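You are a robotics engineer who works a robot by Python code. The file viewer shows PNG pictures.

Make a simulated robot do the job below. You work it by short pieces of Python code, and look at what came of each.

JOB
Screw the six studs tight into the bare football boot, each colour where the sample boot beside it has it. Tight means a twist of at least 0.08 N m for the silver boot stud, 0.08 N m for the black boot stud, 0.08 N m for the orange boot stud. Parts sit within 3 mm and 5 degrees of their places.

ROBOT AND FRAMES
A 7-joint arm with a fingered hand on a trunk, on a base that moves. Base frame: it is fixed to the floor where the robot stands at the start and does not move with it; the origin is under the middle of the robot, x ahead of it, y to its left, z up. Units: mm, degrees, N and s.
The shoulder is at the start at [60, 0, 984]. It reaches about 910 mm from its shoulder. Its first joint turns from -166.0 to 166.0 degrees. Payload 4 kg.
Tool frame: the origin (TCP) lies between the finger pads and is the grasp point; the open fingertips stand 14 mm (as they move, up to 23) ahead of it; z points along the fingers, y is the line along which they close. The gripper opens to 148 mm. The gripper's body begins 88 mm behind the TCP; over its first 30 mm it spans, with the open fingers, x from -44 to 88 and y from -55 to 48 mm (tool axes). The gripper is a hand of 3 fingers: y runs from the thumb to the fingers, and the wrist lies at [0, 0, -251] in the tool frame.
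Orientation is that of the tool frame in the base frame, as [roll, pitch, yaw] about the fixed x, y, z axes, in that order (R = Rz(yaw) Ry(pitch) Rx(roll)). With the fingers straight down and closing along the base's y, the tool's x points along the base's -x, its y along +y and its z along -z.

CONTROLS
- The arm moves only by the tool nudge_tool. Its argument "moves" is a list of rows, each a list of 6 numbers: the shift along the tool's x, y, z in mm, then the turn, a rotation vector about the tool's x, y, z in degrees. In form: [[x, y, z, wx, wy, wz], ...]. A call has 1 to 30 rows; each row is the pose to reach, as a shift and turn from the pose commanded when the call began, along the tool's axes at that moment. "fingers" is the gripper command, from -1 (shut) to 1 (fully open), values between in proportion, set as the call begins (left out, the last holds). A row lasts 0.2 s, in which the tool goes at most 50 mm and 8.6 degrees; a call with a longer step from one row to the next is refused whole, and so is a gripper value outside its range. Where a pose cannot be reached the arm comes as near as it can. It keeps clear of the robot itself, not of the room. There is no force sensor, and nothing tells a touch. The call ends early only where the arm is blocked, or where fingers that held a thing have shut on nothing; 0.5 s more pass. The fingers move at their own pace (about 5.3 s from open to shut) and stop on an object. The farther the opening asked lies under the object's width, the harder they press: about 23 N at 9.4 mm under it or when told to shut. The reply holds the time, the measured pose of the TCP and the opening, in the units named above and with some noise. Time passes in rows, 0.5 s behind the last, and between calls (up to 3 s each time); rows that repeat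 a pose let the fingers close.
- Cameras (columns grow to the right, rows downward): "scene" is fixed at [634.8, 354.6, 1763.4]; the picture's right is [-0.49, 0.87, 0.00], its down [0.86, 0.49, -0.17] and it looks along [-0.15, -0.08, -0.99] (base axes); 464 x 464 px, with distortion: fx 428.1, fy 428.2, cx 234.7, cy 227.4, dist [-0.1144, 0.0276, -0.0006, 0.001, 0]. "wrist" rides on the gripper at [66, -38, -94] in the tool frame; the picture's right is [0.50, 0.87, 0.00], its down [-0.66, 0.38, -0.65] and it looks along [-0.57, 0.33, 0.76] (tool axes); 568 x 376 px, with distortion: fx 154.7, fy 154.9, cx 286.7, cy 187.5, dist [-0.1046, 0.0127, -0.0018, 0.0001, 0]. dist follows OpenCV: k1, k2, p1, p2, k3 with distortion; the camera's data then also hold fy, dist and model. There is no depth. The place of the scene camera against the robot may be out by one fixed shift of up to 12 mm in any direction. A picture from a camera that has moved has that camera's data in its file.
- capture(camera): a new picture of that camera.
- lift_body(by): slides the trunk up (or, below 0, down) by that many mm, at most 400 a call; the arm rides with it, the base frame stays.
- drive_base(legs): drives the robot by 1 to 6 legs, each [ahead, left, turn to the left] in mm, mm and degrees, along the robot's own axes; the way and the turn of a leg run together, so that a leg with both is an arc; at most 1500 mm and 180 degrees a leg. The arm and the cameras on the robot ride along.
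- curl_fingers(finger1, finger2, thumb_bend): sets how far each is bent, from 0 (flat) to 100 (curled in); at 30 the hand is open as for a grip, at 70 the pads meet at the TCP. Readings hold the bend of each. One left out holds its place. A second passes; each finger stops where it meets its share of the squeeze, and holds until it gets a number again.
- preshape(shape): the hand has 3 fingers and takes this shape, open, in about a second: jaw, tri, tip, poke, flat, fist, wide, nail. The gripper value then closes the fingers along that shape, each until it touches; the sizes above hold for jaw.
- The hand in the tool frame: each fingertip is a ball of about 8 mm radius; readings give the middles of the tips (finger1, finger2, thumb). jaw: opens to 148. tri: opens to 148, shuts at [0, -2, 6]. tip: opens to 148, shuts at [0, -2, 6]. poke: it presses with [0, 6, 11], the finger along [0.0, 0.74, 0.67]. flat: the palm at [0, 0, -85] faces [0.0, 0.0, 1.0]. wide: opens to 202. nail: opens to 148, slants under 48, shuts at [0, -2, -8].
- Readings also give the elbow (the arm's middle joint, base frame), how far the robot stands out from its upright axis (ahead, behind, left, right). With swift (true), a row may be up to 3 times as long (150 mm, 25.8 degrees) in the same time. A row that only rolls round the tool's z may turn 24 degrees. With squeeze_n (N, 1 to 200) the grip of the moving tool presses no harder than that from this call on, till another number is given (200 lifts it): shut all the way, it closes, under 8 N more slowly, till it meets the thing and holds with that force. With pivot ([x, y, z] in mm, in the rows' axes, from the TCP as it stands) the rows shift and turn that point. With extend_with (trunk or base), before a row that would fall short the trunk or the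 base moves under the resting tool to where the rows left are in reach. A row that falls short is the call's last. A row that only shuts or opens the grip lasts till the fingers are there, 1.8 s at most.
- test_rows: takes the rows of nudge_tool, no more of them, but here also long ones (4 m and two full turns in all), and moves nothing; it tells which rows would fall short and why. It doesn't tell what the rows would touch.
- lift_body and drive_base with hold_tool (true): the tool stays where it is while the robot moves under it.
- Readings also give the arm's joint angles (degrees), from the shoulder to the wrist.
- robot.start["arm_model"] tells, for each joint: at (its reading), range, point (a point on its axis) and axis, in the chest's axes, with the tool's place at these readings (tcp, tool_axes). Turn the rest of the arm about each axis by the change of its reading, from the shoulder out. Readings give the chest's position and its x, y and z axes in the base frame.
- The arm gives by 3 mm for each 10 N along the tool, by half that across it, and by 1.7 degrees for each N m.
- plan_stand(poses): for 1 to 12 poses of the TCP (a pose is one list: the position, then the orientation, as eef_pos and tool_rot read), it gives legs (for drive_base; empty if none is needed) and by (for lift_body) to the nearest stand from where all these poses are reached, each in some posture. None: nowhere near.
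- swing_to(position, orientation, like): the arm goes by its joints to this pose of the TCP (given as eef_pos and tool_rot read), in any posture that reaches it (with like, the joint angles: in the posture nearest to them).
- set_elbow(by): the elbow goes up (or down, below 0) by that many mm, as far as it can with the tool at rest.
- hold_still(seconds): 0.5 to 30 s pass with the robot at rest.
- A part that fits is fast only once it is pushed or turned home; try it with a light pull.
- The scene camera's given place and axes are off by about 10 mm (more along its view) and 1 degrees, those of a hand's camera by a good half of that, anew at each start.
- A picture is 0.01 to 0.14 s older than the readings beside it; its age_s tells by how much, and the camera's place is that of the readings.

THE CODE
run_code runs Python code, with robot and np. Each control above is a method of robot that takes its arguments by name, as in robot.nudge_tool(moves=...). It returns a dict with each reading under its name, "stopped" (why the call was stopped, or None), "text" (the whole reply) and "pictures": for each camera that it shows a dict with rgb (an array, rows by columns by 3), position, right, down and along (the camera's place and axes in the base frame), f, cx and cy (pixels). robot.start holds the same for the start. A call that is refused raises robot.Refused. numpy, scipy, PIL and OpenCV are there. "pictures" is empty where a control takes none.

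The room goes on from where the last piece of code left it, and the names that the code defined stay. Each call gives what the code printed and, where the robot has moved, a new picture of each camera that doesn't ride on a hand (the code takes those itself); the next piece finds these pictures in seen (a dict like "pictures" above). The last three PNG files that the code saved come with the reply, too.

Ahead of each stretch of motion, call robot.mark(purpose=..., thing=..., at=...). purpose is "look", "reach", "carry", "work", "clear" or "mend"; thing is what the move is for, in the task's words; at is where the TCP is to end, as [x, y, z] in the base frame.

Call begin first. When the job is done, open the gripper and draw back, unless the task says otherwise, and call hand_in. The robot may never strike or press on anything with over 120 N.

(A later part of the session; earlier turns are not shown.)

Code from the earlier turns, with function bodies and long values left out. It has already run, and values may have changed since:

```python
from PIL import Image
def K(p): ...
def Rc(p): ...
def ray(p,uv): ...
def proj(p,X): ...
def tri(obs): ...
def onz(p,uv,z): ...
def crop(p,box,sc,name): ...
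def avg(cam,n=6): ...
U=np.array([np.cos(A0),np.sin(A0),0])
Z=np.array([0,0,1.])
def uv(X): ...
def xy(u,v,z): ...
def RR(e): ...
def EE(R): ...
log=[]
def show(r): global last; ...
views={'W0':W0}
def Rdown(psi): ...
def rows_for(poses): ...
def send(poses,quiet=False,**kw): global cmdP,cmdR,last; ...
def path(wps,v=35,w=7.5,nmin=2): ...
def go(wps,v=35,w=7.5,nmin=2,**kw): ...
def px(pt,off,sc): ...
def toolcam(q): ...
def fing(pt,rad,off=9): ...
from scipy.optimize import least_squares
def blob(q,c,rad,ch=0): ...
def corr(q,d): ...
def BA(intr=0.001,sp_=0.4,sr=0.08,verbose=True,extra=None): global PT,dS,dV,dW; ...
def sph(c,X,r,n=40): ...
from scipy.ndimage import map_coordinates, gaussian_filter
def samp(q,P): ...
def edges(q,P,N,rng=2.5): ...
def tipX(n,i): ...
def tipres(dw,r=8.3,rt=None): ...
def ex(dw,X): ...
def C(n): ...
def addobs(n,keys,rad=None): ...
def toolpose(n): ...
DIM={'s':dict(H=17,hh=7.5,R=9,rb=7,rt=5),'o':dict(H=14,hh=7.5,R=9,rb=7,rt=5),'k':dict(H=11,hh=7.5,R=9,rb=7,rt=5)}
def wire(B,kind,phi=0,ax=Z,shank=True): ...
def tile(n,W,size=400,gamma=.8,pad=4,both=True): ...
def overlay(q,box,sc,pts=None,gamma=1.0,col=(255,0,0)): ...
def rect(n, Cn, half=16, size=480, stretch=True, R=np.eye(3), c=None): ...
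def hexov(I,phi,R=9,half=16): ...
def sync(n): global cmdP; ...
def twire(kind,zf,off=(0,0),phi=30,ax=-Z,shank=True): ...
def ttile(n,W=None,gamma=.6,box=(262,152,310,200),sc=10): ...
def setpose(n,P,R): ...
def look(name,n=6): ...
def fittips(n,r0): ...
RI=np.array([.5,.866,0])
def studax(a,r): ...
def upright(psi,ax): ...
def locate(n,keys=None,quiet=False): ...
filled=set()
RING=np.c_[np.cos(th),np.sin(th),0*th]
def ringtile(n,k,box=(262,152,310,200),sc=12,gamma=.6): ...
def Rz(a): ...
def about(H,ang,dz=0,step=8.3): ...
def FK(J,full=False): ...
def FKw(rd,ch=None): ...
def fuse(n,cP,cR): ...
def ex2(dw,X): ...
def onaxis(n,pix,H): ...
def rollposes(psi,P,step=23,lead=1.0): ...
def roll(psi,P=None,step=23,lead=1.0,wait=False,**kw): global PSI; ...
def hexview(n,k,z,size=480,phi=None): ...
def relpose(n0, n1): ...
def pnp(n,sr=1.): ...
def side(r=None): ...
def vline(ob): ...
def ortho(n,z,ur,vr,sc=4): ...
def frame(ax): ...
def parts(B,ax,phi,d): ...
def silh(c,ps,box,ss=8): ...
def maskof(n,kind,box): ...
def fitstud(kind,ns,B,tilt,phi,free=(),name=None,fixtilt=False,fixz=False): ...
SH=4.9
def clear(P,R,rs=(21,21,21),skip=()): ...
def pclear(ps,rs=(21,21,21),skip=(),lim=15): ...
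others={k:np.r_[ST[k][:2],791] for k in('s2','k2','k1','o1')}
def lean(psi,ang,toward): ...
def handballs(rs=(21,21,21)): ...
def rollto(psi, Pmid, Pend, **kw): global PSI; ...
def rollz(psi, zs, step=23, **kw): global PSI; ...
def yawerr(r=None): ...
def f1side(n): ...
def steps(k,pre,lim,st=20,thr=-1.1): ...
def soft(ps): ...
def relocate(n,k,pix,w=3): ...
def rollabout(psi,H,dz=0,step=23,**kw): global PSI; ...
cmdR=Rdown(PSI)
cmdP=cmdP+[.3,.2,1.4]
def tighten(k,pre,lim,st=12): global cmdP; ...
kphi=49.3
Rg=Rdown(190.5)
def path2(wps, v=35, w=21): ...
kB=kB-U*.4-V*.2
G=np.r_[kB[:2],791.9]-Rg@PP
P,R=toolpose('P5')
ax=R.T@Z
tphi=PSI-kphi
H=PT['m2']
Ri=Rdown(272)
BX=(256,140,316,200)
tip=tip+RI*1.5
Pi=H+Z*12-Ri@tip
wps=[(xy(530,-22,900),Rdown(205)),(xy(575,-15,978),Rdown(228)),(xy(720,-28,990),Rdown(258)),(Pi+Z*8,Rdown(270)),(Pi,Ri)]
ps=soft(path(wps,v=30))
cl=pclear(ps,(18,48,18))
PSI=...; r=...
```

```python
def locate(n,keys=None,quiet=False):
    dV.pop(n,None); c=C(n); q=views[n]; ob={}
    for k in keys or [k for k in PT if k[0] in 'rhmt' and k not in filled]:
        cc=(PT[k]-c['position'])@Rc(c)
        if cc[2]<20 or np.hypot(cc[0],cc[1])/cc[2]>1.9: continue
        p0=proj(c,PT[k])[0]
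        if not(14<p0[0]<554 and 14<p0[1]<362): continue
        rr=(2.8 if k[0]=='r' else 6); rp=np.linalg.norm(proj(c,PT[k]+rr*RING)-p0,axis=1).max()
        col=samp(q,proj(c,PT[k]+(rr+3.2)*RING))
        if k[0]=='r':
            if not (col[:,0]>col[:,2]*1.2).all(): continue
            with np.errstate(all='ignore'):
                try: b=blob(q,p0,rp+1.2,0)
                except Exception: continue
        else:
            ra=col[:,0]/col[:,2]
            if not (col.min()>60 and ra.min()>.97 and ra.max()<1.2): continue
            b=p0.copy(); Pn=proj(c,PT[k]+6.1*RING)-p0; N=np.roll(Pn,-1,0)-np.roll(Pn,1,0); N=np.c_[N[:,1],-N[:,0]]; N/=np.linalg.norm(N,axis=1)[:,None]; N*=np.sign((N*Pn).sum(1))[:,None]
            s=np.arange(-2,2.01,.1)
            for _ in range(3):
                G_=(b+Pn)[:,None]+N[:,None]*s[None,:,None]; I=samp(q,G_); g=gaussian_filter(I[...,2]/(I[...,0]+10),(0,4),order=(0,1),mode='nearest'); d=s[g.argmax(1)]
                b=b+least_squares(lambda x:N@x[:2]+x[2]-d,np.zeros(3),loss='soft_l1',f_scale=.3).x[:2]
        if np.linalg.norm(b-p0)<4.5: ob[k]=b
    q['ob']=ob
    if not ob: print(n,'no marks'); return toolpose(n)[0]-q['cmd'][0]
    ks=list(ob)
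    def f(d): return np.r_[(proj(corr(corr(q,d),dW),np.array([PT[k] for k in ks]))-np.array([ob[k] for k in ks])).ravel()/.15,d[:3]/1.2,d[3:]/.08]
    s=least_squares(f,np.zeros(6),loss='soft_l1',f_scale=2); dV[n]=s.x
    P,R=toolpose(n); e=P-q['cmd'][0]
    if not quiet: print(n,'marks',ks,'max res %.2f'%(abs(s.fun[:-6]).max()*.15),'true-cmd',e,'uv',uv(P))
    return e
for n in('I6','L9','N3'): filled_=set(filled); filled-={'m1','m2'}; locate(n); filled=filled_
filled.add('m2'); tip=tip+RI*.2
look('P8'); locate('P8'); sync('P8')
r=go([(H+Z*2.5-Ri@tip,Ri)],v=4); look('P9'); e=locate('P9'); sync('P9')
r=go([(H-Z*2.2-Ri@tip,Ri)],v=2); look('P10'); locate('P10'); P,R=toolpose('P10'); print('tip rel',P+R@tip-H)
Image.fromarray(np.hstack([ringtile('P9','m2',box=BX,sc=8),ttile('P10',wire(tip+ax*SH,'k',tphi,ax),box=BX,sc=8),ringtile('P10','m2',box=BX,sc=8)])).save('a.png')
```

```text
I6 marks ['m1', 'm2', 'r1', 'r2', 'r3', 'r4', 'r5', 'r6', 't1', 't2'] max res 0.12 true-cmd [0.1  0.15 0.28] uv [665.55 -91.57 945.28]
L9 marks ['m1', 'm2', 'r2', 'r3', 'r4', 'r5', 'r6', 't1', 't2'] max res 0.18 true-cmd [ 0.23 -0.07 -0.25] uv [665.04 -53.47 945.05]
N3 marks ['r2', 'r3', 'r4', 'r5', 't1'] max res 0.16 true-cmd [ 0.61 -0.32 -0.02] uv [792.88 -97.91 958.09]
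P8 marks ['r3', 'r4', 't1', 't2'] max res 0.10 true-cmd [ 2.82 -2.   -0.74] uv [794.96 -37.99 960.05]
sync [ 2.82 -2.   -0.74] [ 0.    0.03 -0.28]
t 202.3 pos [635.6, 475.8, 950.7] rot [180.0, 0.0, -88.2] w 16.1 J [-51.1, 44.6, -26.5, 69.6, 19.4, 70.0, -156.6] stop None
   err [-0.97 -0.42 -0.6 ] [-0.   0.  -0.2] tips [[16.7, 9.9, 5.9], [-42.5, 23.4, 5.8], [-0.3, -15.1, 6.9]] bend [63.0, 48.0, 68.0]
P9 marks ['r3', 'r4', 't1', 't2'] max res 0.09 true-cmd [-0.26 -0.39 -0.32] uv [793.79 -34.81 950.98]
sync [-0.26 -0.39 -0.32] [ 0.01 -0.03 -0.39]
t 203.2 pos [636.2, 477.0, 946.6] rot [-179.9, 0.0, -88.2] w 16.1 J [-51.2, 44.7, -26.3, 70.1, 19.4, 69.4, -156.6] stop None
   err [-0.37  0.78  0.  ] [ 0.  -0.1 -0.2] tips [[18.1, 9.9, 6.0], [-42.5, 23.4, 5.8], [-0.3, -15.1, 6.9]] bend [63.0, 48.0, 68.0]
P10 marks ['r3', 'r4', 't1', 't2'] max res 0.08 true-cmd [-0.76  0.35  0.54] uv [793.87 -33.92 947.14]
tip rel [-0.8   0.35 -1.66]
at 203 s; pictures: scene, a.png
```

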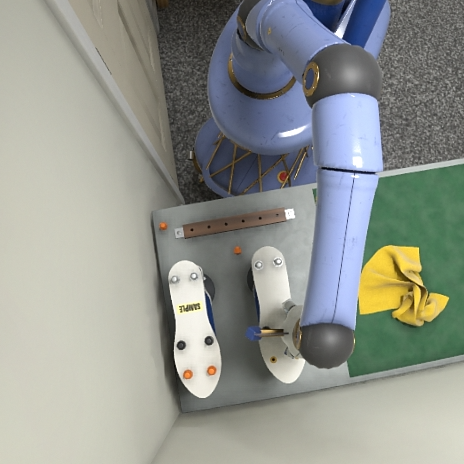

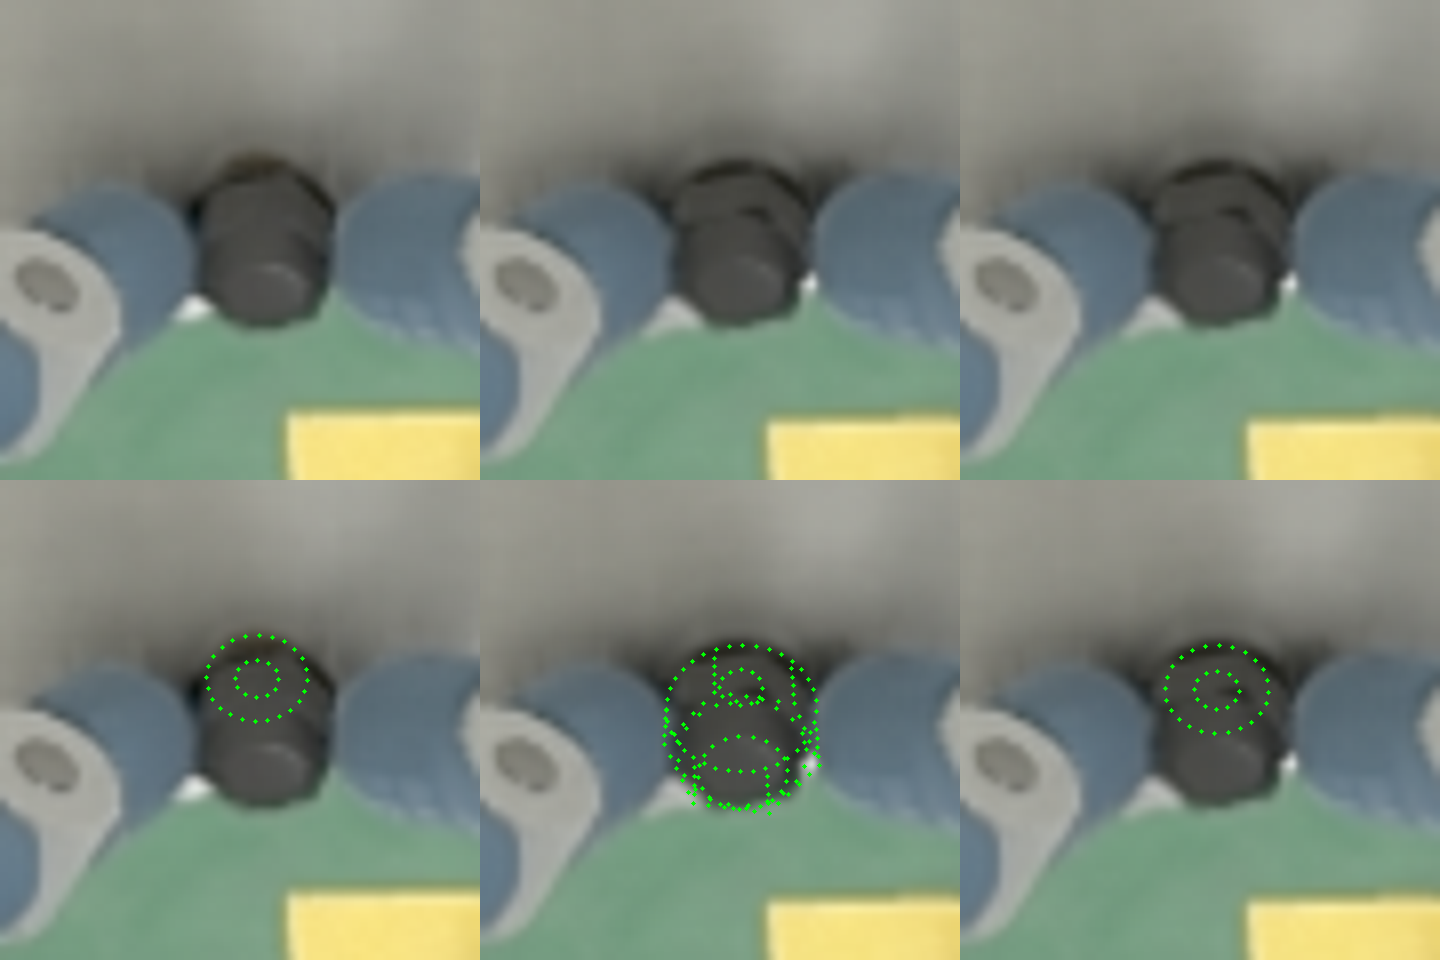

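```python
robot.mark(purpose='work',thing='black boot stud',at=np.r_[H[:2],946.5].tolist())
cmdP=cmdP+[-.5,.3,0]
r=send(about(H,-32,0,8)); PSI=240.; look('P11'); locate('P11')
T=np.r_[H[:2],946.8]
r=send([(cmdP+Z*.5,cmdR)]*3+soft(path([(T+Z*.5,Rdown(292))])),fingers=-.6); PSI=292.; look('P12'); locate('P12')
Image.fromarray(np.hstack([ringtile('P11','m2',box=BX,sc=8),ringtile('P12','m2',box=BX,sc=8),np.vstack([hexview(n,'m2',11.8)[0] for n in('P11','P12')])])).save('a.png')
```

```text
t 204.4 pos [641.8, 477.4, 947.3] rot [-179.9, 0.0, -120.4] w 15.2 J [-53.9, 47.3, -32.9, 67.7, 24.8, 71.6, -127.4] stop None
   err [0.35 0.46 0.7 ] [-0.05 -0.09 -0.4 ] tips [[18.8, 10.9, 6.1], [-42.5, 23.4, 5.8], [-0.2, -12.7, 6.7]] bend [63.0, 48.0, 68.0]
P11 marks ['t1'] max res 0.01 true-cmd [0.48 1.28 1.65] uv [799.64 -36.52 948.25]
t 207.4 pos [640.6, 467.8, 947.6] rot [-179.9, 0.4, -68.2] w 15.8 J [-44.5, 42.8, -15.9, 70.8, 11.9, 67.8, -173.3] stop None
   err [1.11 0.45 0.3 ] [ 0.41  0.06 -0.2 ] tips [[18.0, 9.9, 6.6], [-19.7, 10.8, 6.3], [-0.2, -14.3, 6.7]] bend [63.0, 62.0, 68.0]
P12 marks ['r2', 'r3', 'r4', 't1', 't2'] max res 0.07 true-cmd [0.55 0.95 0.59] uv [791.91 -43.   947.89]
at 210 s; pictures: scene, a.png
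```

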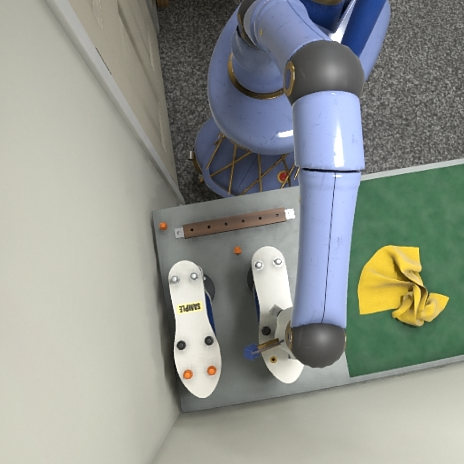

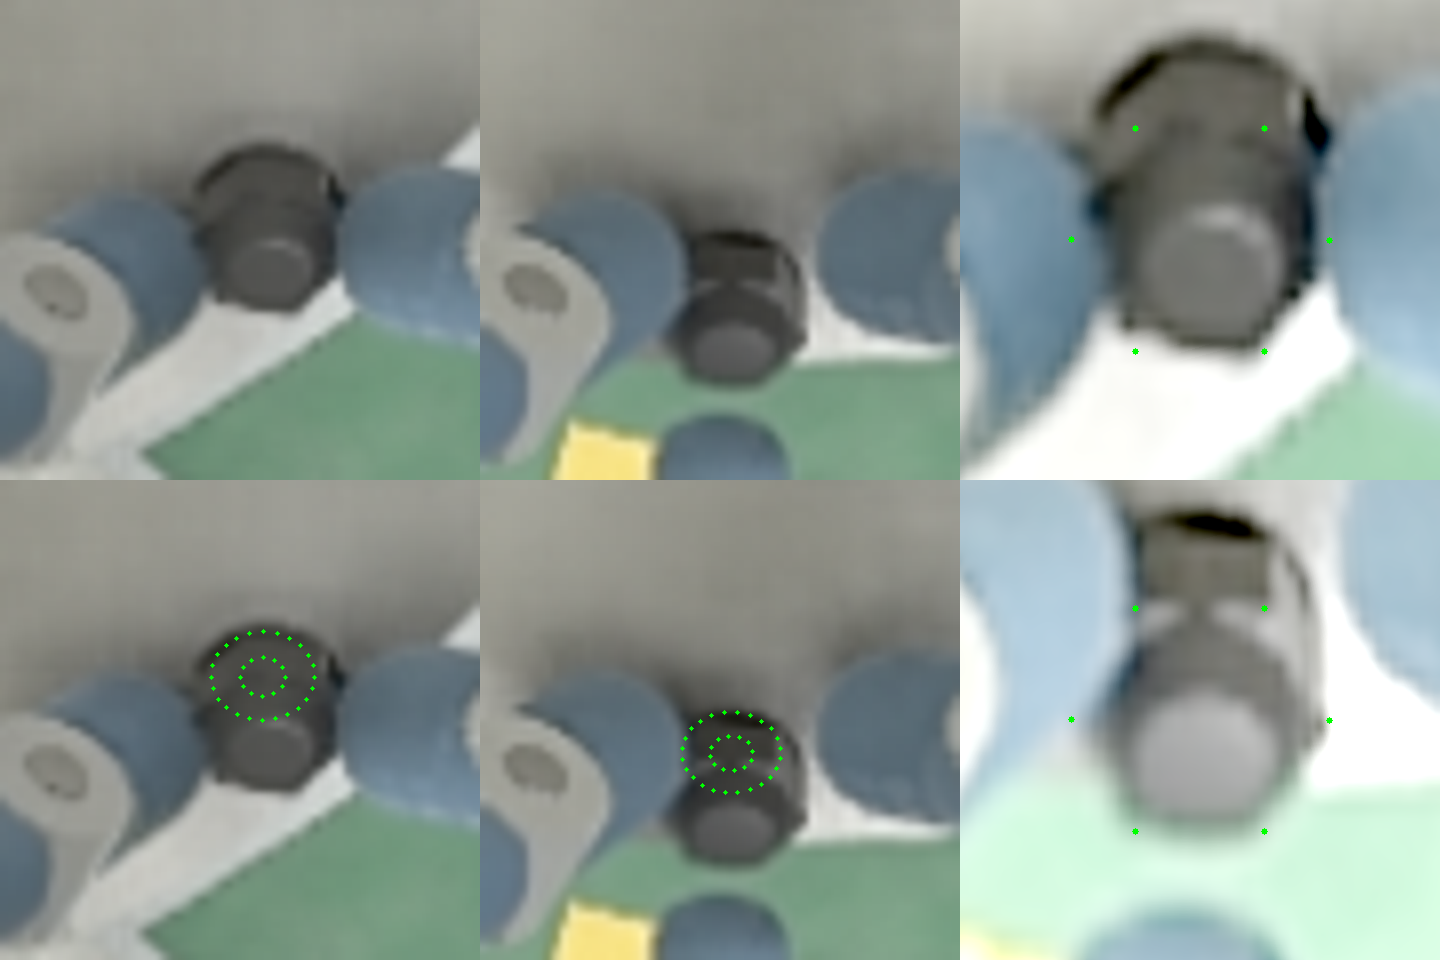

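```python
look('P13'); locate('P13'); sync('P13'); T=np.r_[H[:2],946.6]
r=send([(T,cmdR)]*5,fingers=-1,squeeze_n=8); rad=np.linalg.norm(np.array(r['fingertips'])[:,:2],axis=1); print(rad)
if rad.max()<16.5 and rad.min()>12:
    r=roll(-72,T-Z*1.2)
look('P14'); locate('P14'); print(side(),[l for l in last['text'].split('\n') if 'allow' in l])
Image.fromarray(np.hstack([ringtile(n,'m2',sc=10) for n in('P13','P14')])).save('a.png')
```

```text
P13 marks ['r2', 'r3', 'r4', 't1', 't2'] max res 0.05 true-cmd [0.7  1.08 0.48] uv [792.1  -42.99 947.78]
sync [0.7  1.08 0.48] [ 0.36  0.06 -0.3 ]
t 215.9 pos [639.3, 468.0, 947.4] rot [-179.9, 0.4, -68.3] w 10.0 J [-43.3, 42.3, -13.9, 71.2, 10.4, 67.5, -172.5] stop None
   err [-0.19  0.65  0.8 ] [ 0.41  0.06 -0.3 ] tips [[12.3, 7.2, 6.4], [-13.4, 7.3, 5.0], [-0.2, -14.3, 6.7]] bend [67.0, 67.0, 68.0]
[14.25 15.26 14.3 ]
t 219.7 pos [638.8, 467.3, 945.0] rot [-179.9, 0.1, -72.3] w 10.7 J [-70.4, 65.5, -77.8, 71.2, 63.0, 87.1, 165.0] stop None
   err [-0.69 -0.05 -0.4 ] [ 0.13 -0.06 -0.3 ] tips [[12.3, 7.2, 6.4], [-13.4, 7.3, 5.0], [-0.2, -14.3, 6.7]] bend [67.0, 67.0, 68.0]
P14 marks ['r2', 'r3', 'r4', 't1', 't2'] max res 0.13 true-cmd [-0.16  0.04  0.59] uv [790.78 -43.25 945.99]
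[ 0.09  0.38 -0.2 ] ["joints allow a turn about the tool's z of: [10.0, -360.0]"]
at 220 s; pictures: scene, a.png
```

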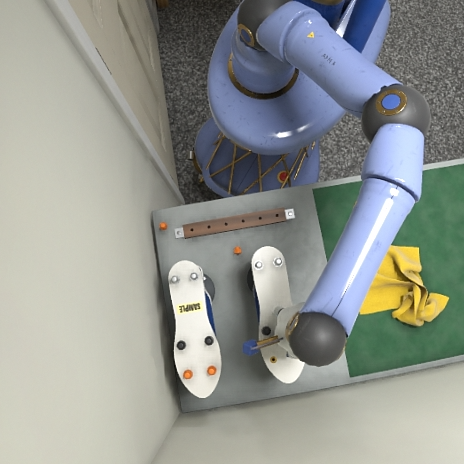

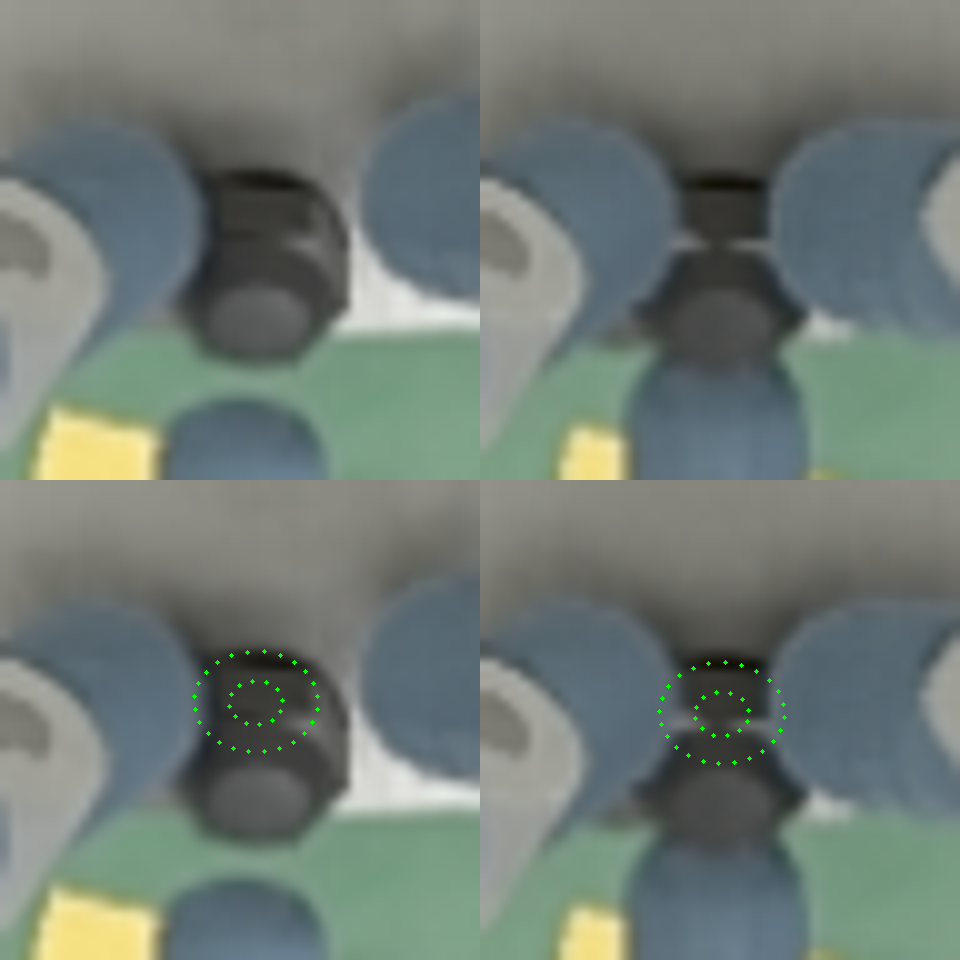

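```python
def rads(): return np.linalg.norm(np.array(last['fingertips'])[:,:2],axis=1)
T=np.r_[H[:2],945.8]
r=send([(cmdP,cmdR)],fingers=-.6); print(rads())
if rads().min()>18.5:
    r=roll(288,T,lead=.2)
    r=send([(cmdP,cmdR)],fingers=-1,squeeze_n=9)
    r=roll(-75,T-Z*.6); look('P15'); locate('P15'); print(side())
    r=send([(cmdP,cmdR)],fingers=-.62); print(rads())
    if rads().min()>18.5:
        r=roll(285,T,lead=.2); look('P16'); locate('P16')
        Image.fromarray(np.hstack([ringtile(n,'m2',sc=10) for n in('P15','P16')]+[np.vstack([hexview(n,'m2',9.6)[0] for n in('P15','P16')])])).save('a.png')
```

```text
t 221.2 pos [637.5, 466.0, 945.4] rot [180.0, 0.0, -72.2] w 30.9 J [-70.5, 65.4, -77.7, 71.6, 62.9, 87.0, 164.8] stop None
   err [-1.99 -1.35  0.  ] [-0.   0.  -0.2] tips [[19.1, 10.7, 6.1], [-19.8, 10.6, 6.7], [0.5, -24.7, 6.5]] bend [62.0, 62.0, 61.0]
[21.89 22.46 24.71]
t 224.9 pos [639.1, 467.3, 947.1] rot [-179.8, -0.1, -72.1] w 30.1 J [-43.8, 42.4, -14.3, 71.6, 10.3, 67.0, -168.5] stop None
   err [-0.39 -0.05  1.3 ] [-0.03 -0.22 -0.1 ] tips [[20.5, 10.9, 6.3], [-19.8, 10.6, 6.7], [0.0, -22.5, 6.2]] bend [62.0, 62.0, 62.0]
t 226.4 pos [638.7, 466.2, 946.7] rot [-179.7, 0.0, -72.5] w 12.9 J [-43.8, 42.4, -14.4, 71.6, 10.4, 66.9, -168.3] stop None
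   err [-0.79 -1.15  0.9 ] [ 0.09 -0.29 -0.5 ] tips [[11.4, 7.1, 6.0], [-13.0, 7.4, 6.5], [0.3, -12.8, 4.9]] bend [67.0, 66.0, 67.0]
t 230.2 pos [638.4, 467.6, 945.7] rot [-179.6, 0.2, -75.5] w 13.1 J [-70.8, 65.4, -77.9, 71.9, 63.1, 86.6, 168.0] stop None
   err [-1.09  0.25  0.5 ] [ 0.3  -0.34 -0.5 ] tips [[11.6, 6.1, 6.2], [-12.0, 7.1, 4.6], [0.0, -14.5, 5.8]] bend [67.0, 67.0, 67.0]
P15 marks ['r2', 'r3', 'r4', 't1', 't2'] max res 0.06 true-cmd [-0.82 -0.12 -0.02] uv [790.17 -42.95 945.18]
[-0.52 -0.15  0.  ]
t 231.6 pos [636.9, 468.3, 945.4] rot [-179.8, 0.2, -75.2] w 29.7 J [-70.7, 65.3, -77.7, 71.8, 63.0, 86.8, 167.8] stop None
   err [-2.59  0.95  0.2 ] [ 0.24 -0.14 -0.2 ] tips [[19.9, 10.6, 4.9], [-19.3, 11.1, 5.7], [0.4, -22.0, 5.9]] bend [62.0, 63.0, 62.0]
[22.55 22.26 22.  ]
t 235.3 pos [639.3, 466.9, 944.9] rot [-180.0, -0.1, -74.8] w 29.7 J [-44.3, 43.0, -15.4, 70.7, 11.2, 67.7, -166.3] stop None
   err [-0.19 -0.45 -0.9 ] [-0.1  -0.03  0.2 ] tips [[19.9, 10.6, 4.9], [-19.3, 11.1, 5.7], [0.4, -22.0, 5.9]] bend [62.0, 63.0, 62.0]
P16 marks ['r2', 'r3', 'r4', 't1'] max res 0.04 true-cmd [ 0.42  0.1  -0.12] uv [791.27 -43.57 945.68]
at 235 s; pictures: scene, a.png
```

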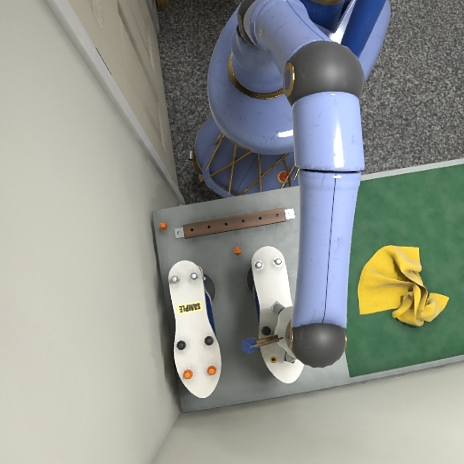

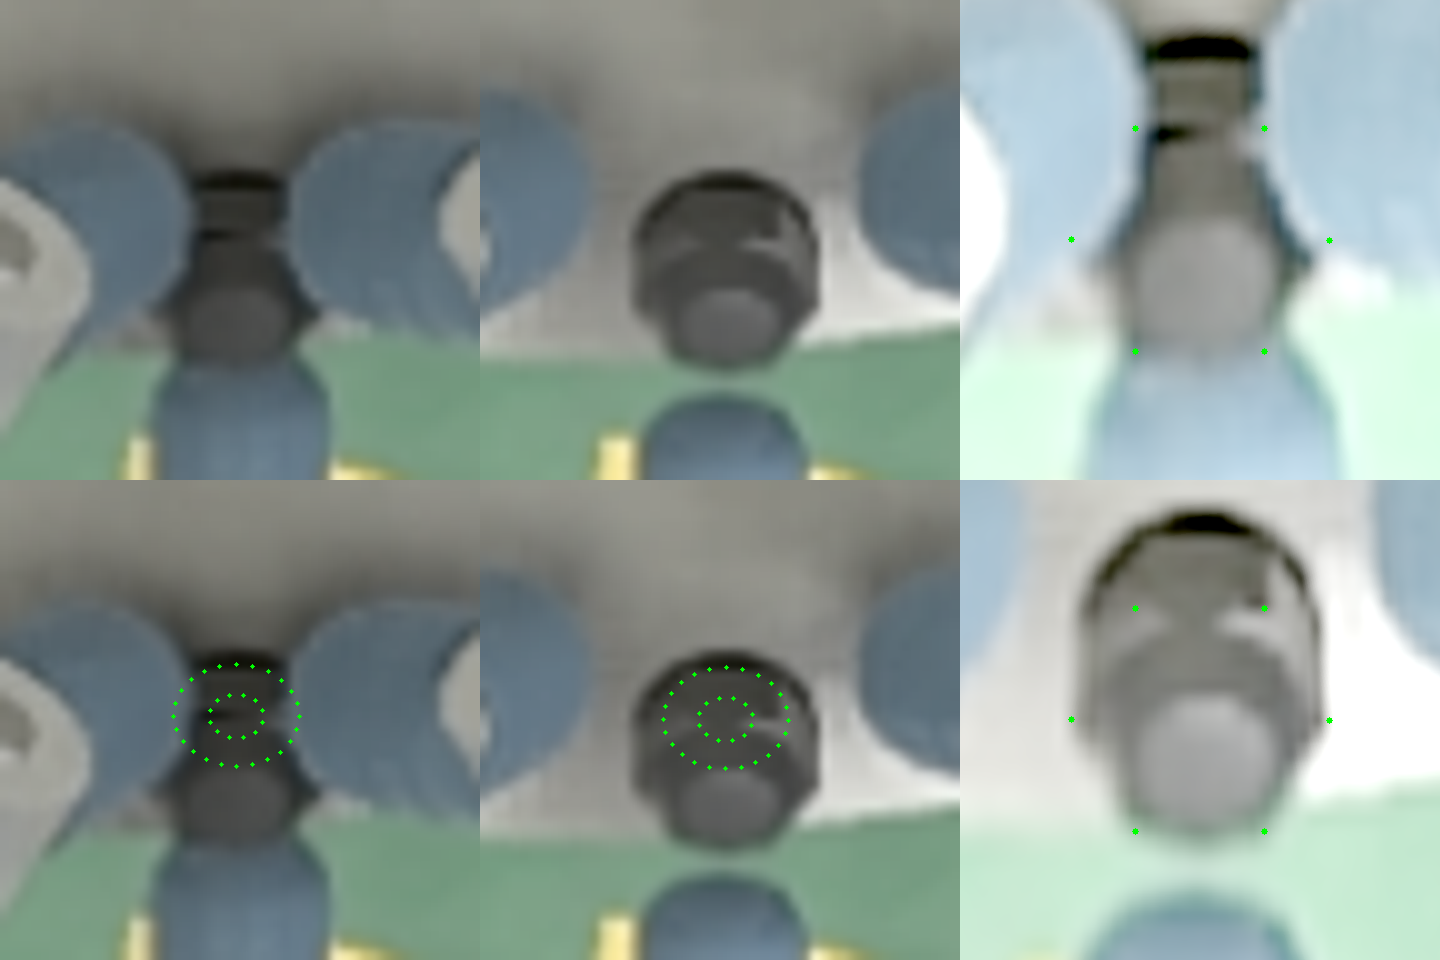

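```python
def tighten(k,pre,lim,st=12,base=None):
    ns=[]; first=True; ys=[]
    while PSI-st>=lim:
        r=roll(PSI-st,np.r_[cmdP[:2],PT[k][2]+13.9],step=8.4,**(dict(squeeze_n=23) if first else {})); first=False
        n='%s_%d'%(pre,round(PSI)); look(n,4); e=locate(n,quiet=True); ns.append(n); s=side(); ys.append(yawerr())
        print('  >>',n,'side',s,'yawerr %.2f'%ys[-1],'e',e)
        if r['stopped'] or s[:2].mean()<-1.9 or s[:2].min()<-3.2 or e[2]>3 or (len(ys)>2 and ys[-1]-np.mean(ys[:2])>.55): break
    return ns
r=send([(cmdP,cmdR)],fingers=-1,squeeze_n=9)
r=roll(105,T-Z*.5)
r=roll(285,T-Z*.3,lead=.2,wait=True,fingers=-.63); print(rads())
r=send([(cmdP,cmdR)],fingers=-1,squeeze_n=12)
r=roll(160,T-Z*1.2); print(side(),yawerr())
ns=tighten('m2','P17',30,st=14)
Image.fromarray(np.hstack([ringtile(n,'m2',sc=8) for n in ns[-4:]])).save('a.png')
```

```text
t 236.7 pos [638.9, 467.2, 944.4] rot [180.0, -0.1, -75.2] w 15.8 J [-44.3, 43.0, -15.5, 70.8, 11.3, 67.7, -166.0] stop None
   err [-0.59 -0.15 -1.4 ] [-0.1  -0.03 -0.2 ] tips [[12.6, 6.9, 5.0], [-12.9, 6.1, 6.3], [-0.1, -13.9, 5.2]] bend [67.0, 67.0, 66.0]
t 238.9 pos [638.3, 466.7, 945.1] rot [180.0, 0.1, 104.5] w 14.1 J [-62.6, 51.7, -51.3, 71.1, 39.3, 74.7, -1.5] stop None
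   err [-1.19 -0.65 -0.2 ] [-0.1  -0.03 -0.5 ] tips [[12.6, 6.9, 5.0], [-12.1, 7.2, 5.8], [-0.1, -13.9, 5.2]] bend [67.0, 67.0, 66.0]
t 242.2 pos [637.3, 466.8, 943.7] rot [179.8, -0.1, -75.1] w 28.9 J [-44.6, 42.8, -15.8, 71.2, 11.7, 67.6, -166.2] stop None
   err [-2.19 -0.55 -1.8 ] [-0.15  0.17 -0.1 ] tips [[18.6, 10.6, 6.4], [-19.0, 10.8, 5.7], [0.4, -22.1, 5.9]] bend [63.0, 63.0, 62.0]
[21.41 21.85 22.1 ]
t 243.9 pos [637.7, 466.7, 943.6] rot [179.9, 0.1, -75.3] w 15.1 J [-44.6, 42.8, -15.8, 71.3, 11.7, 67.6, -166.1] stop None
   err [-1.79 -0.65 -1.9 ] [ 0.07  0.12 -0.3 ] tips [[12.0, 6.7, 4.7], [-11.3, 7.3, 5.5], [0.5, -15.3, 5.8]] bend [67.0, 68.0, 66.0]
t 245.9 pos [639.4, 467.5, 944.4] rot [-179.9, 0.1, 159.6] w 13.7 J [-58.5, 48.4, -42.2, 71.1, 31.8, 71.9, -52.6] stop None
   err [-0.09  0.15 -0.2 ] [-0.13 -0.06 -0.4 ] tips [[10.9, 7.7, 4.4], [-11.0, 8.2, 5.0], [0.5, -14.2, 4.9]] bend [67.0, 67.0, 66.0]
[ 1.22 -1.6   0.5 ] -0.47368402896450057
t 246.7 pos [639.5, 467.1, 942.8] rot [179.9, -0.1, 145.7] w 15.0 J [-59.4, 49.1, -44.1, 71.2, 33.6, 72.4, -39.8] stop None
   err [ 0.01 -0.25 -0.32] [ 0.14  0.03 -0.3 ] tips [[10.9, 7.7, 4.4], [-11.0, 8.2, 5.0], [0.1, -12.7, 5.3]] bend [67.0, 68.0, 66.0]
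  >> P17_146 side [ 1.22 -1.6   0.1 ] yawerr -0.30 e [-0.27 -0.48  1.25]
t 247.9 pos [639.3, 467.0, 942.8] rot [179.6, -0.1, 131.4] w 15.0 J [-60.4, 49.6, -46.2, 71.6, 35.4, 72.6, -26.7] stop None
   err [-0.19 -0.35 -0.32] [ 0.34 -0.23 -0.6 ] tips [[10.9, 7.7, 4.4], [-9.6, 7.4, 5.1], [0.1, -12.7, 5.3]] bend [67.0, 68.0, 66.0]
  >> P17_132 side [ 1.22 -1.61  0.1 ] yawerr -0.56 e [-0.44 -0.38  2.05]
t 248.7 pos [639.4, 466.9, 942.8] rot [179.9, -0.2, 117.8] w 15.0 J [-62.0, 51.1, -49.9, 71.4, 38.4, 74.0, -14.5] stop None
   err [-0.09 -0.45 -0.32] [ 0.22  0.01 -0.2 ] tips [[10.9, 7.7, 4.4], [-9.7, 9.2, 5.4], [0.1, -12.7, 5.3]] bend [67.0, 68.0, 66.0]
  >> P17_118 side [ 1.22 -3.12  0.1 ] yawerr -0.21 e [-0.31 -0.48  1.59]
t 249.8 pos [639.2, 466.8, 942.8] rot [180.0, 0.0, 103.6] w 15.1 J [-62.8, 51.9, -51.9, 71.4, 40.0, 74.7, -1.1] stop None
   err [-0.29 -0.55 -0.32] [ 0.   0.  -0.4] tips [[11.3, 7.3, 5.1], [-9.7, 9.2, 5.4], [0.1, -12.7, 5.3]] bend [67.0, 68.0, 66.0]
  >> P17_104 side [ 0.67 -3.12  0.1 ] yawerr -0.45 e [-0.41 -0.18  1.51]
t 250.8 pos [639.5, 467.3, 944.3] rot [-180.0, -0.1, 89.7] w 15.1 J [-64.3, 53.5, -55.4, 71.5, 43.1, 75.8, 11.2] stop None
   err [ 0.01 -0.05  1.18] [ 0.1 -0.  -0.3] tips [[12.2, 6.3, 4.3], [-9.4, 10.9, 5.0], [0.1, -12.7, 5.3]] bend [67.0, 68.0, 66.0]
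  >> P17_90 side [-0.64 -4.74  0.1 ] yawerr -0.28 e [-0.42 -0.16  2.08]
at 251 s; pictures: scene, a.png
```

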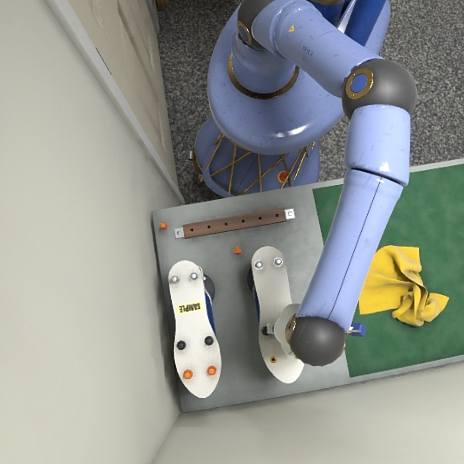

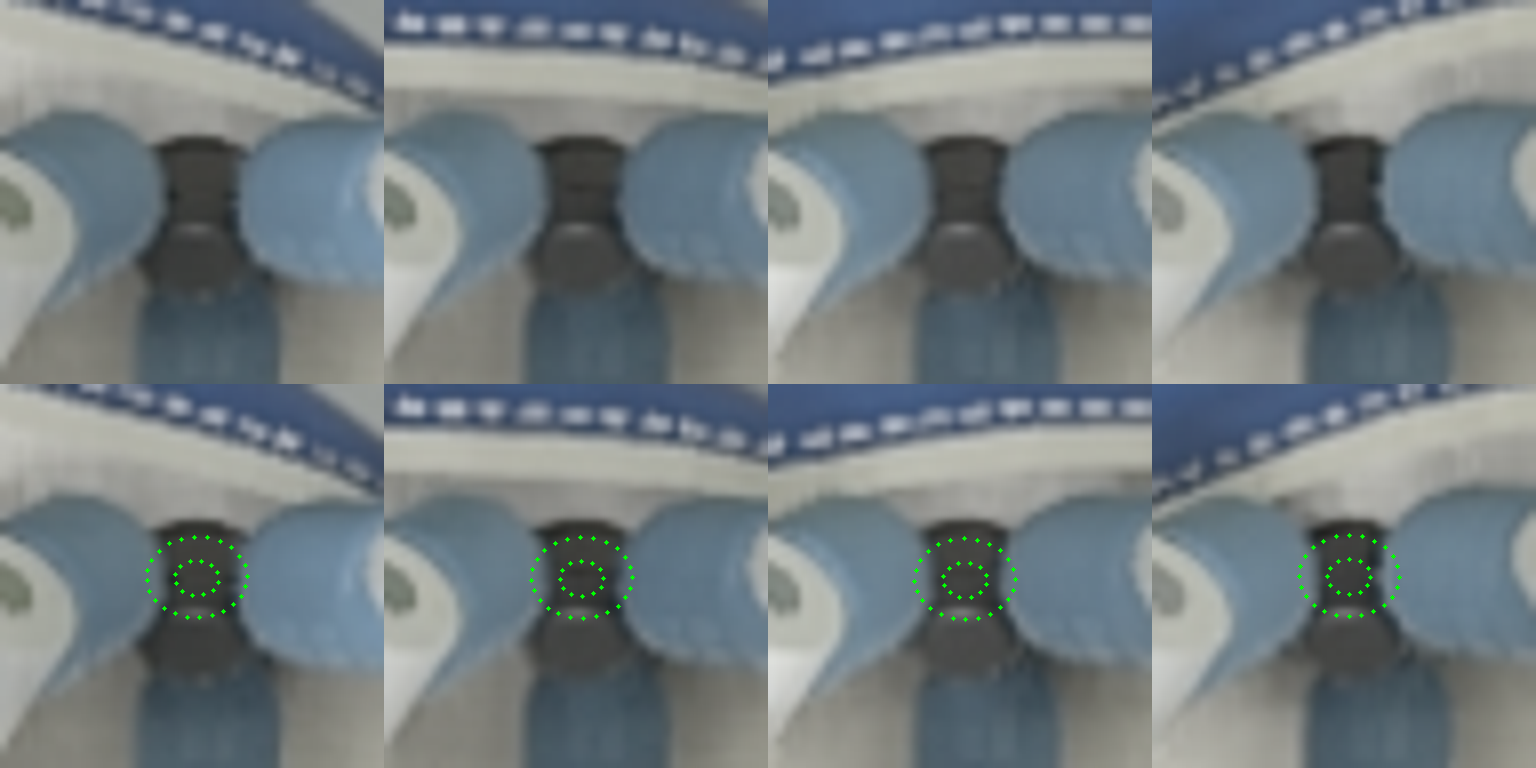

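```python
n0=ns[-1]; y1=yawerr()
r=send([(cmdP,cmdR),(np.r_[cmdP[:2],945.8],cmdR)],fingers=-.55,squeeze_n=7); print(side(),rads(),'springback',yawerr()-y1); look('P18',8); locate('P18'); x=relpose(n0,'P18')
def hexfit(n,k,kind,phi0=None):
    c=C(n); d=DIM[kind]; best=[]; P=proj(c,np.vstack(parts(PT[k],Z,0,d))); box=np.r_[P.min(0)-2,P.max(0)+4].astype(int); m=maskof(n,kind,box)
    if kind=='k':
        g=views[n]['flt'][box[1]:box[3],box[0]:box[2]].mean(2); lo=np.percentile(g,30); hi=np.percentile(g,62); m=np.clip((hi-g)/(hi-lo),0,1)
    for dl in np.arange(-30,30,3.):
        S_=silh(c,parts(PT[k],Z,PSI+30+dl,d),box); from scipy.ndimage import shift as nsh
        best.append(least_squares(lambda x:(nsh(S_,x,order=1)-m).ravel(),[.1,.1],diff_step=None).cost)
    return np.arange(-30,30,3.)[np.argmin(best)]
print('delta',hexfit('P18','m2','k'))
Image.fromarray(np.hstack([ringtile('P18','m2',sc=10),np.vstack([hexview(n,'m2',8.6)[0] for n in(n0,'P18')])])).save('a.png')
```

```text
t 252.5 pos [638.2, 467.1, 945.3] rot [-179.9, 0.0, 89.7] w 36.3 J [-64.3, 53.4, -55.4, 71.3, 42.9, 76.1, 11.4] stop None
   err [-1.29 -0.25 -0.5 ] [ 0.   0.1 -0.3] tips [[24.9, 15.8, 5.8], [-25.1, 12.2, 6.0], [0.6, -24.2, 6.0]] bend [58.0, 59.0, 61.0]
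[1.23 1.98 0.6 ] [29.49 27.91 24.21] springback -0.009544383008044222
P18 marks ['r5', 'r6'] max res 0.06 true-cmd [-1.41  0.11  0.54] uv [789.86 -42.4  946.34]
P17_90 -> P18 shift [-1.65 -0.08  1.35] rot [0.   0.   0.04] sd yaw 0.398
delta 21.0
at 252 s; pictures: scene, a.png
```

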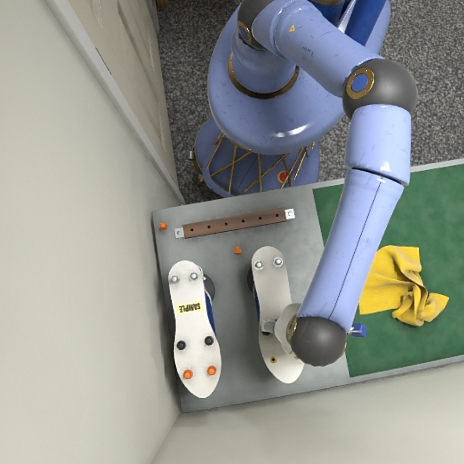

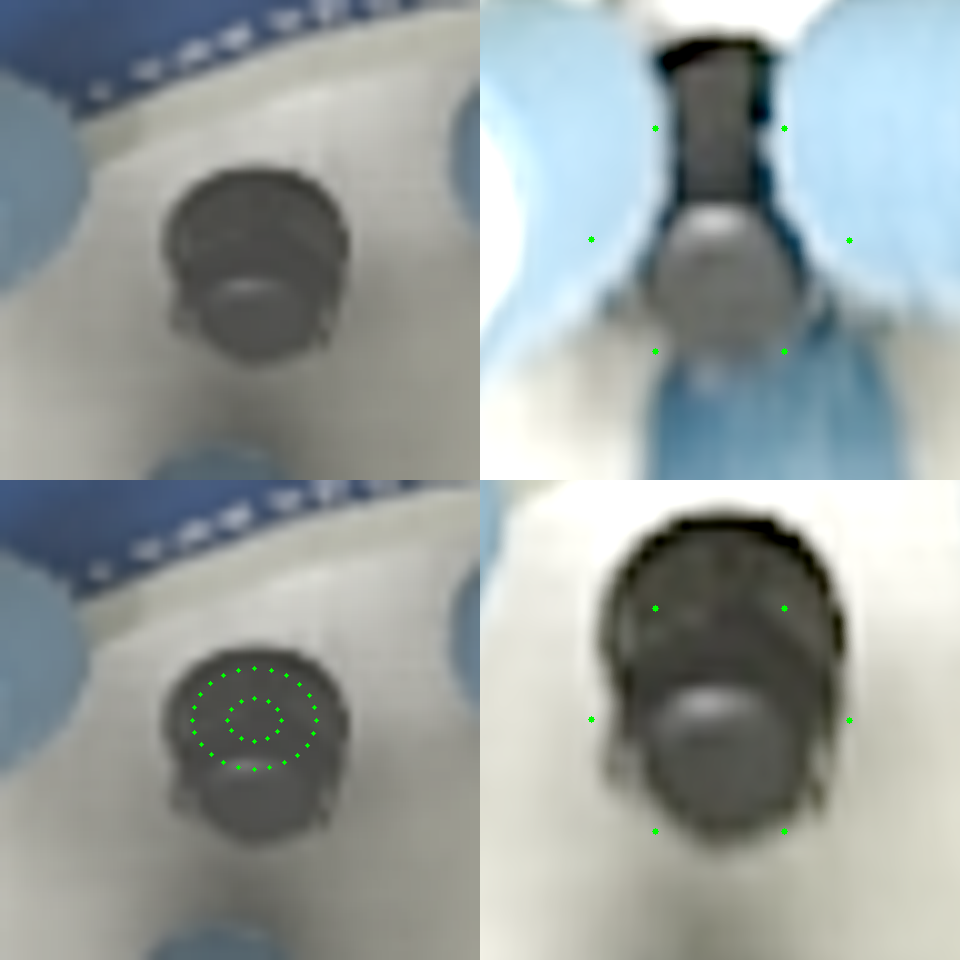

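```python
import inspect
print(cmdP, uv(cmdP), PSI)
print(last['text'])
```

```text
[639.49 467.35 945.8 ] [790.87 -43.38 945.8 ] 90.0
time_s: 252.5
eef_pos: [638.2, 467.1, 945.3]
tool_rot: [-179.9, 0.0, 89.7]
grip_width: 36.3
shape: jaw
bend: [58.0, 59.0, 61.0]
fingertips: [[24.9, 15.8, 5.8], [-25.1, 12.2, 6.0], [0.6, -24.2, 6.0]]
joint angles: [-64.3, 53.4, -55.4, 71.3, 42.9, 76.1, 11.4]
elbow: [329.2, 384.3, 1246.3]
joints allow a turn about the tool's z of: [170.0, -230.0]
trunk travel left (down, up): [-499.0, 91.0]
robot x, y, heading: [116.3, 139.8, 0.5]
stands out: [568.0, 348.0, 421.0, 296.0]
chest position: [120.0, 139.4, 1064.5]
chest axes: [[1.0, 0.0046, 0.0001], [-0.0046, 1.0, -0.0001], [-0.0001, 0.0001, 1.0]]
at 252 s; pictures: none, as the robot has not moved
```

```python
H=PT['m2']
robot.mark(purpose='work',thing='black boot stud',at=list(np.r_[cmdP[:2],943.4]))
r=roll(101,step=8.4)
y0=yawerr(); print('open',y0)
r=send([(cmdP-Z*.5,cmdR)]*3+[(cmdP-Z*1.5,cmdR),(cmdP-Z*2.3,cmdR)],fingers=-1,squeeze_n=23)
print('closed',yawerr(),side(),rads())
look('M0',4); print(locate('M0'))
r=roll(PSI-7,step=3.5)
print('tw',yawerr(),side(),rads())
look('M1',4); print(locate('M1'))
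print(relpose('M0','M1'))
```

```text
t 253.4 pos [638.6, 467.5, 945.9] rot [-180.0, -0.1, 101.0] w 32.1 J [-63.3, 52.3, -52.9, 71.1, 40.8, 75.3, 1.4] stop None
   err [-0.89  0.15  0.1 ] [0.1  0.02 0.  ] tips [[21.6, 11.7, 6.3], [-21.4, 12.2, 5.3], [0.6, -24.2, 6.0]] bend [61.0, 61.0, 61.0]
open -0.06421692218793111
t 255.7 pos [637.1, 465.4, 945.1] rot [180.0, 0.0, 100.7] w 12.5 J [-63.4, 52.3, -52.9, 71.5, 40.8, 74.9, 1.4] stop None
   err [-2.39 -1.95  1.6 ] [ 0.   0.  -0.3] tips [[12.2, 7.2, 4.6], [-12.0, 6.7, 6.0], [-0.3, -11.6, 4.8]] bend [67.0, 67.0, 67.0]
closed -0.29056555516092675 [ 0.14  0.2  -0.3 ] [14.17 13.74 11.6 ]
M0 marks ['r4', 'r5', 'r6'] max res 0.08 true-cmd [-1.63 -0.2   2.5 ] uv [789.49 -42.5  946.  ]
[-1.63 -0.2   2.5 ]
t 256.8 pos [636.9, 465.1, 945.1] rot [179.8, 0.0, 93.9] w 12.6 J [-63.9, 52.5, -53.8, 72.0, 41.6, 74.9, 7.7] stop None
   err [-2.59 -2.25  1.6 ] [ 0.01 -0.2  -0.1 ] tips [[12.8, 5.8, 5.4], [-10.8, 7.7, 5.2], [-0.3, -11.6, 4.8]] bend [67.0, 67.0, 67.0]
tw -0.12731968851701714 [-1.38 -1.27 -0.3 ] [14.05 13.26 11.6 ]
M1 marks ['r5', 'r6'] max res 0.09 true-cmd [-1.89 -0.32  1.74] uv [789.21 -42.43 945.24]
[-1.89 -0.32  1.74]
M0 -> M1 shift [-2.66  1.38 -2.85] rot [ 0.   -0.   -6.03] sd yaw 0.383
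[-2.66  1.38 -2.85  0.   -0.   -6.03]
at 257 s; pictures: scene
```

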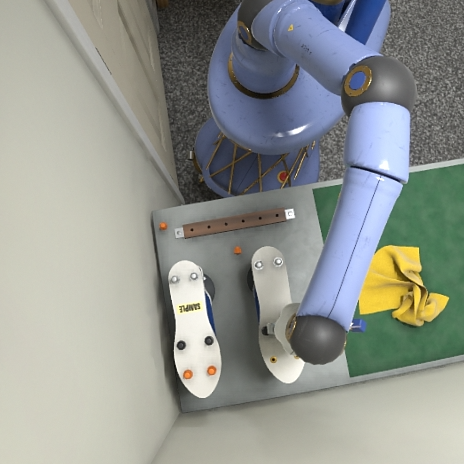

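```python
for n in ['M0','M1']: print(n,hexfit(n,'m2','k'))
print([n for n in views][-20:])
for r_ in log[-22:]:
    print(r_['time_s'],r_['eef_pos'],r_['tool_rot'],r_['grip_width'],np.round(side(r_),1),np.round(np.linalg.norm(np.array(r_['fingertips'])[:,:2],axis=1),1),r_['joint angles'])
```

```text
M0 27.0
M1 12.0
['P3', 'P4', 'P5', 'P6', 'P7', 'P8', 'P9', 'P10', 'P11', 'P12', 'P13', 'P14', 'P15', 'P16', 'P17_146', 'P17_132', 'P17_118', 'P17_104', 'P17_90', 'P18']
215.9 [639.3, 468.0, 947.4] [-179.9, 0.4, -68.3] 10.0 [ 0.1  0.4 -0.2] [14.3 15.3 14.3] [-43.3, 42.3, -13.9, 71.2, 10.4, 67.5, -172.5]
219.7 [638.8, 467.3, 945.0] [-179.9, 0.1, -72.3] 10.7 [ 0.1  0.4 -0.2] [14.3 15.3 14.3] [-70.4, 65.5, -77.8, 71.2, 63.0, 87.1, 165.0]
221.2 [637.5, 466.0, 945.4] [180.0, 0.0, -72.2] 30.9 [-0.3  0.7  0.5] [21.9 22.5 24.7] [-70.5, 65.4, -77.7, 71.6, 62.9, 87.0, 164.8]
224.9 [639.1, 467.3, 947.1] [-179.8, -0.1, -72.1] 30.1 [-0.8  0.7  0. ] [23.2 22.5 22.5] [-43.8, 42.4, -14.3, 71.6, 10.3, 67.0, -168.5]
226.4 [638.7, 466.2, 946.7] [-179.7, 0.0, -72.5] 12.9 [0.4 0.1 0.3] [13.4 15.  12.8] [-43.8, 42.4, -14.4, 71.6, 10.4, 66.9, -168.3]
230.2 [638.4, 467.6, 945.7] [-179.6, 0.2, -75.5] 13.1 [-0.5 -0.1  0. ] [13.1 13.9 14.5] [-70.8, 65.4, -77.9, 71.9, 63.1, 86.6, 168.0]
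231.6 [636.9, 468.3, 945.4] [-179.8, 0.2, -75.2] 29.7 [-0.8  0.   0.4] [22.5 22.3 22. ] [-70.7, 65.3, -77.7, 71.8, 63.0, 86.8, 167.8]
235.3 [639.3, 466.9, 944.9] [-180.0, -0.1, -74.8] 29.7 [-0.8  0.   0.4] [22.5 22.3 22. ] [-44.3, 43.0, -15.4, 70.7, 11.2, 67.7, -166.3]
236.7 [638.9, 467.2, 944.4] [180.0, -0.1, -75.2] 15.8 [-0.3  1.2 -0.1] [14.4 14.3 13.9] [-44.3, 43.0, -15.5, 70.8, 11.3, 67.7, -166.0]
238.9 [638.3, 466.7, 945.1] [180.0, 0.1, 104.5] 14.1 [-0.3 -0.2 -0.1] [14.4 14.1 13.9] [-62.6, 51.7, -51.3, 71.1, 39.3, 74.7, -1.5]
242.2 [637.3, 466.8, 943.7] [179.8, -0.1, -75.1] 28.9 [-0.1  0.1  0.4] [21.4 21.9 22.1] [-44.6, 42.8, -15.8, 71.2, 11.7, 67.6, -166.2]
243.9 [637.7, 466.7, 943.6] [179.9, 0.1, -75.3] 15.1 [-0.2 -0.7  0.5] [13.7 13.5 15.3] [-44.6, 42.8, -15.8, 71.3, 11.7, 67.6, -166.1]
245.9 [639.4, 467.5, 944.4] [-179.9, 0.1, 159.6] 13.7 [ 1.2 -1.6  0.5] [13.3 13.7 14.2] [-58.5, 48.4, -42.2, 71.1, 31.8, 71.9, -52.6]
246.7 [639.5, 467.1, 942.8] [179.9, -0.1, 145.7] 15.0 [ 1.2 -1.6  0.1] [13.3 13.7 12.7] [-59.4, 49.1, -44.1, 71.2, 33.6, 72.4, -39.8]
247.9 [639.3, 467.0, 942.8] [179.6, -0.1, 131.4] 15.0 [ 1.2 -1.6  0.1] [13.3 12.1 12.7] [-60.4, 49.6, -46.2, 71.6, 35.4, 72.6, -26.7]
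248.7 [639.4, 466.9, 942.8] [179.9, -0.2, 117.8] 15.0 [ 1.2 -3.1  0.1] [13.3 13.4 12.7] [-62.0, 51.1, -49.9, 71.4, 38.4, 74.0, -14.5]
249.8 [639.2, 466.8, 942.8] [180.0, 0.0, 103.6] 15.1 [ 0.7 -3.1  0.1] [13.5 13.4 12.7] [-62.8, 51.9, -51.9, 71.4, 40.0, 74.7, -1.1]
250.8 [639.5, 467.3, 944.3] [-180.0, -0.1, 89.7] 15.1 [-0.6 -4.7  0.1] [13.7 14.4 12.7] [-64.3, 53.5, -55.4, 71.5, 43.1, 75.8, 11.2]
252.5 [638.2, 467.1, 945.3] [-179.9, 0.0, 89.7] 36.3 [1.2 2.  0.6] [29.5 27.9 24.2] [-64.3, 53.4, -55.4, 71.3, 42.9, 76.1, 11.4]
253.4 [638.6, 467.5, 945.9] [-180.0, -0.1, 101.0] 32.1 [-0.7  0.1  0.6] [24.6 24.6 24.2] [-63.3, 52.3, -52.9, 71.1, 40.8, 75.3, 1.4]
255.7 [637.1, 465.4, 945.1] [180.0, 0.0, 100.7] 12.5 [ 0.1  0.2 -0.3] [14.2 13.7 11.6] [-63.4, 52.3, -52.9, 71.5, 40.8, 74.9, 1.4]
256.8 [636.9, 465.1, 945.1] [179.8, 0.0, 93.9] 12.6 [-1.4 -1.3 -0.3] [14.1 13.3 11.6] [-63.9, 52.5, -53.8, 72.0, 41.6, 74.9, 7.7]
at 257 s; pictures: none, as the robot has not moved
```

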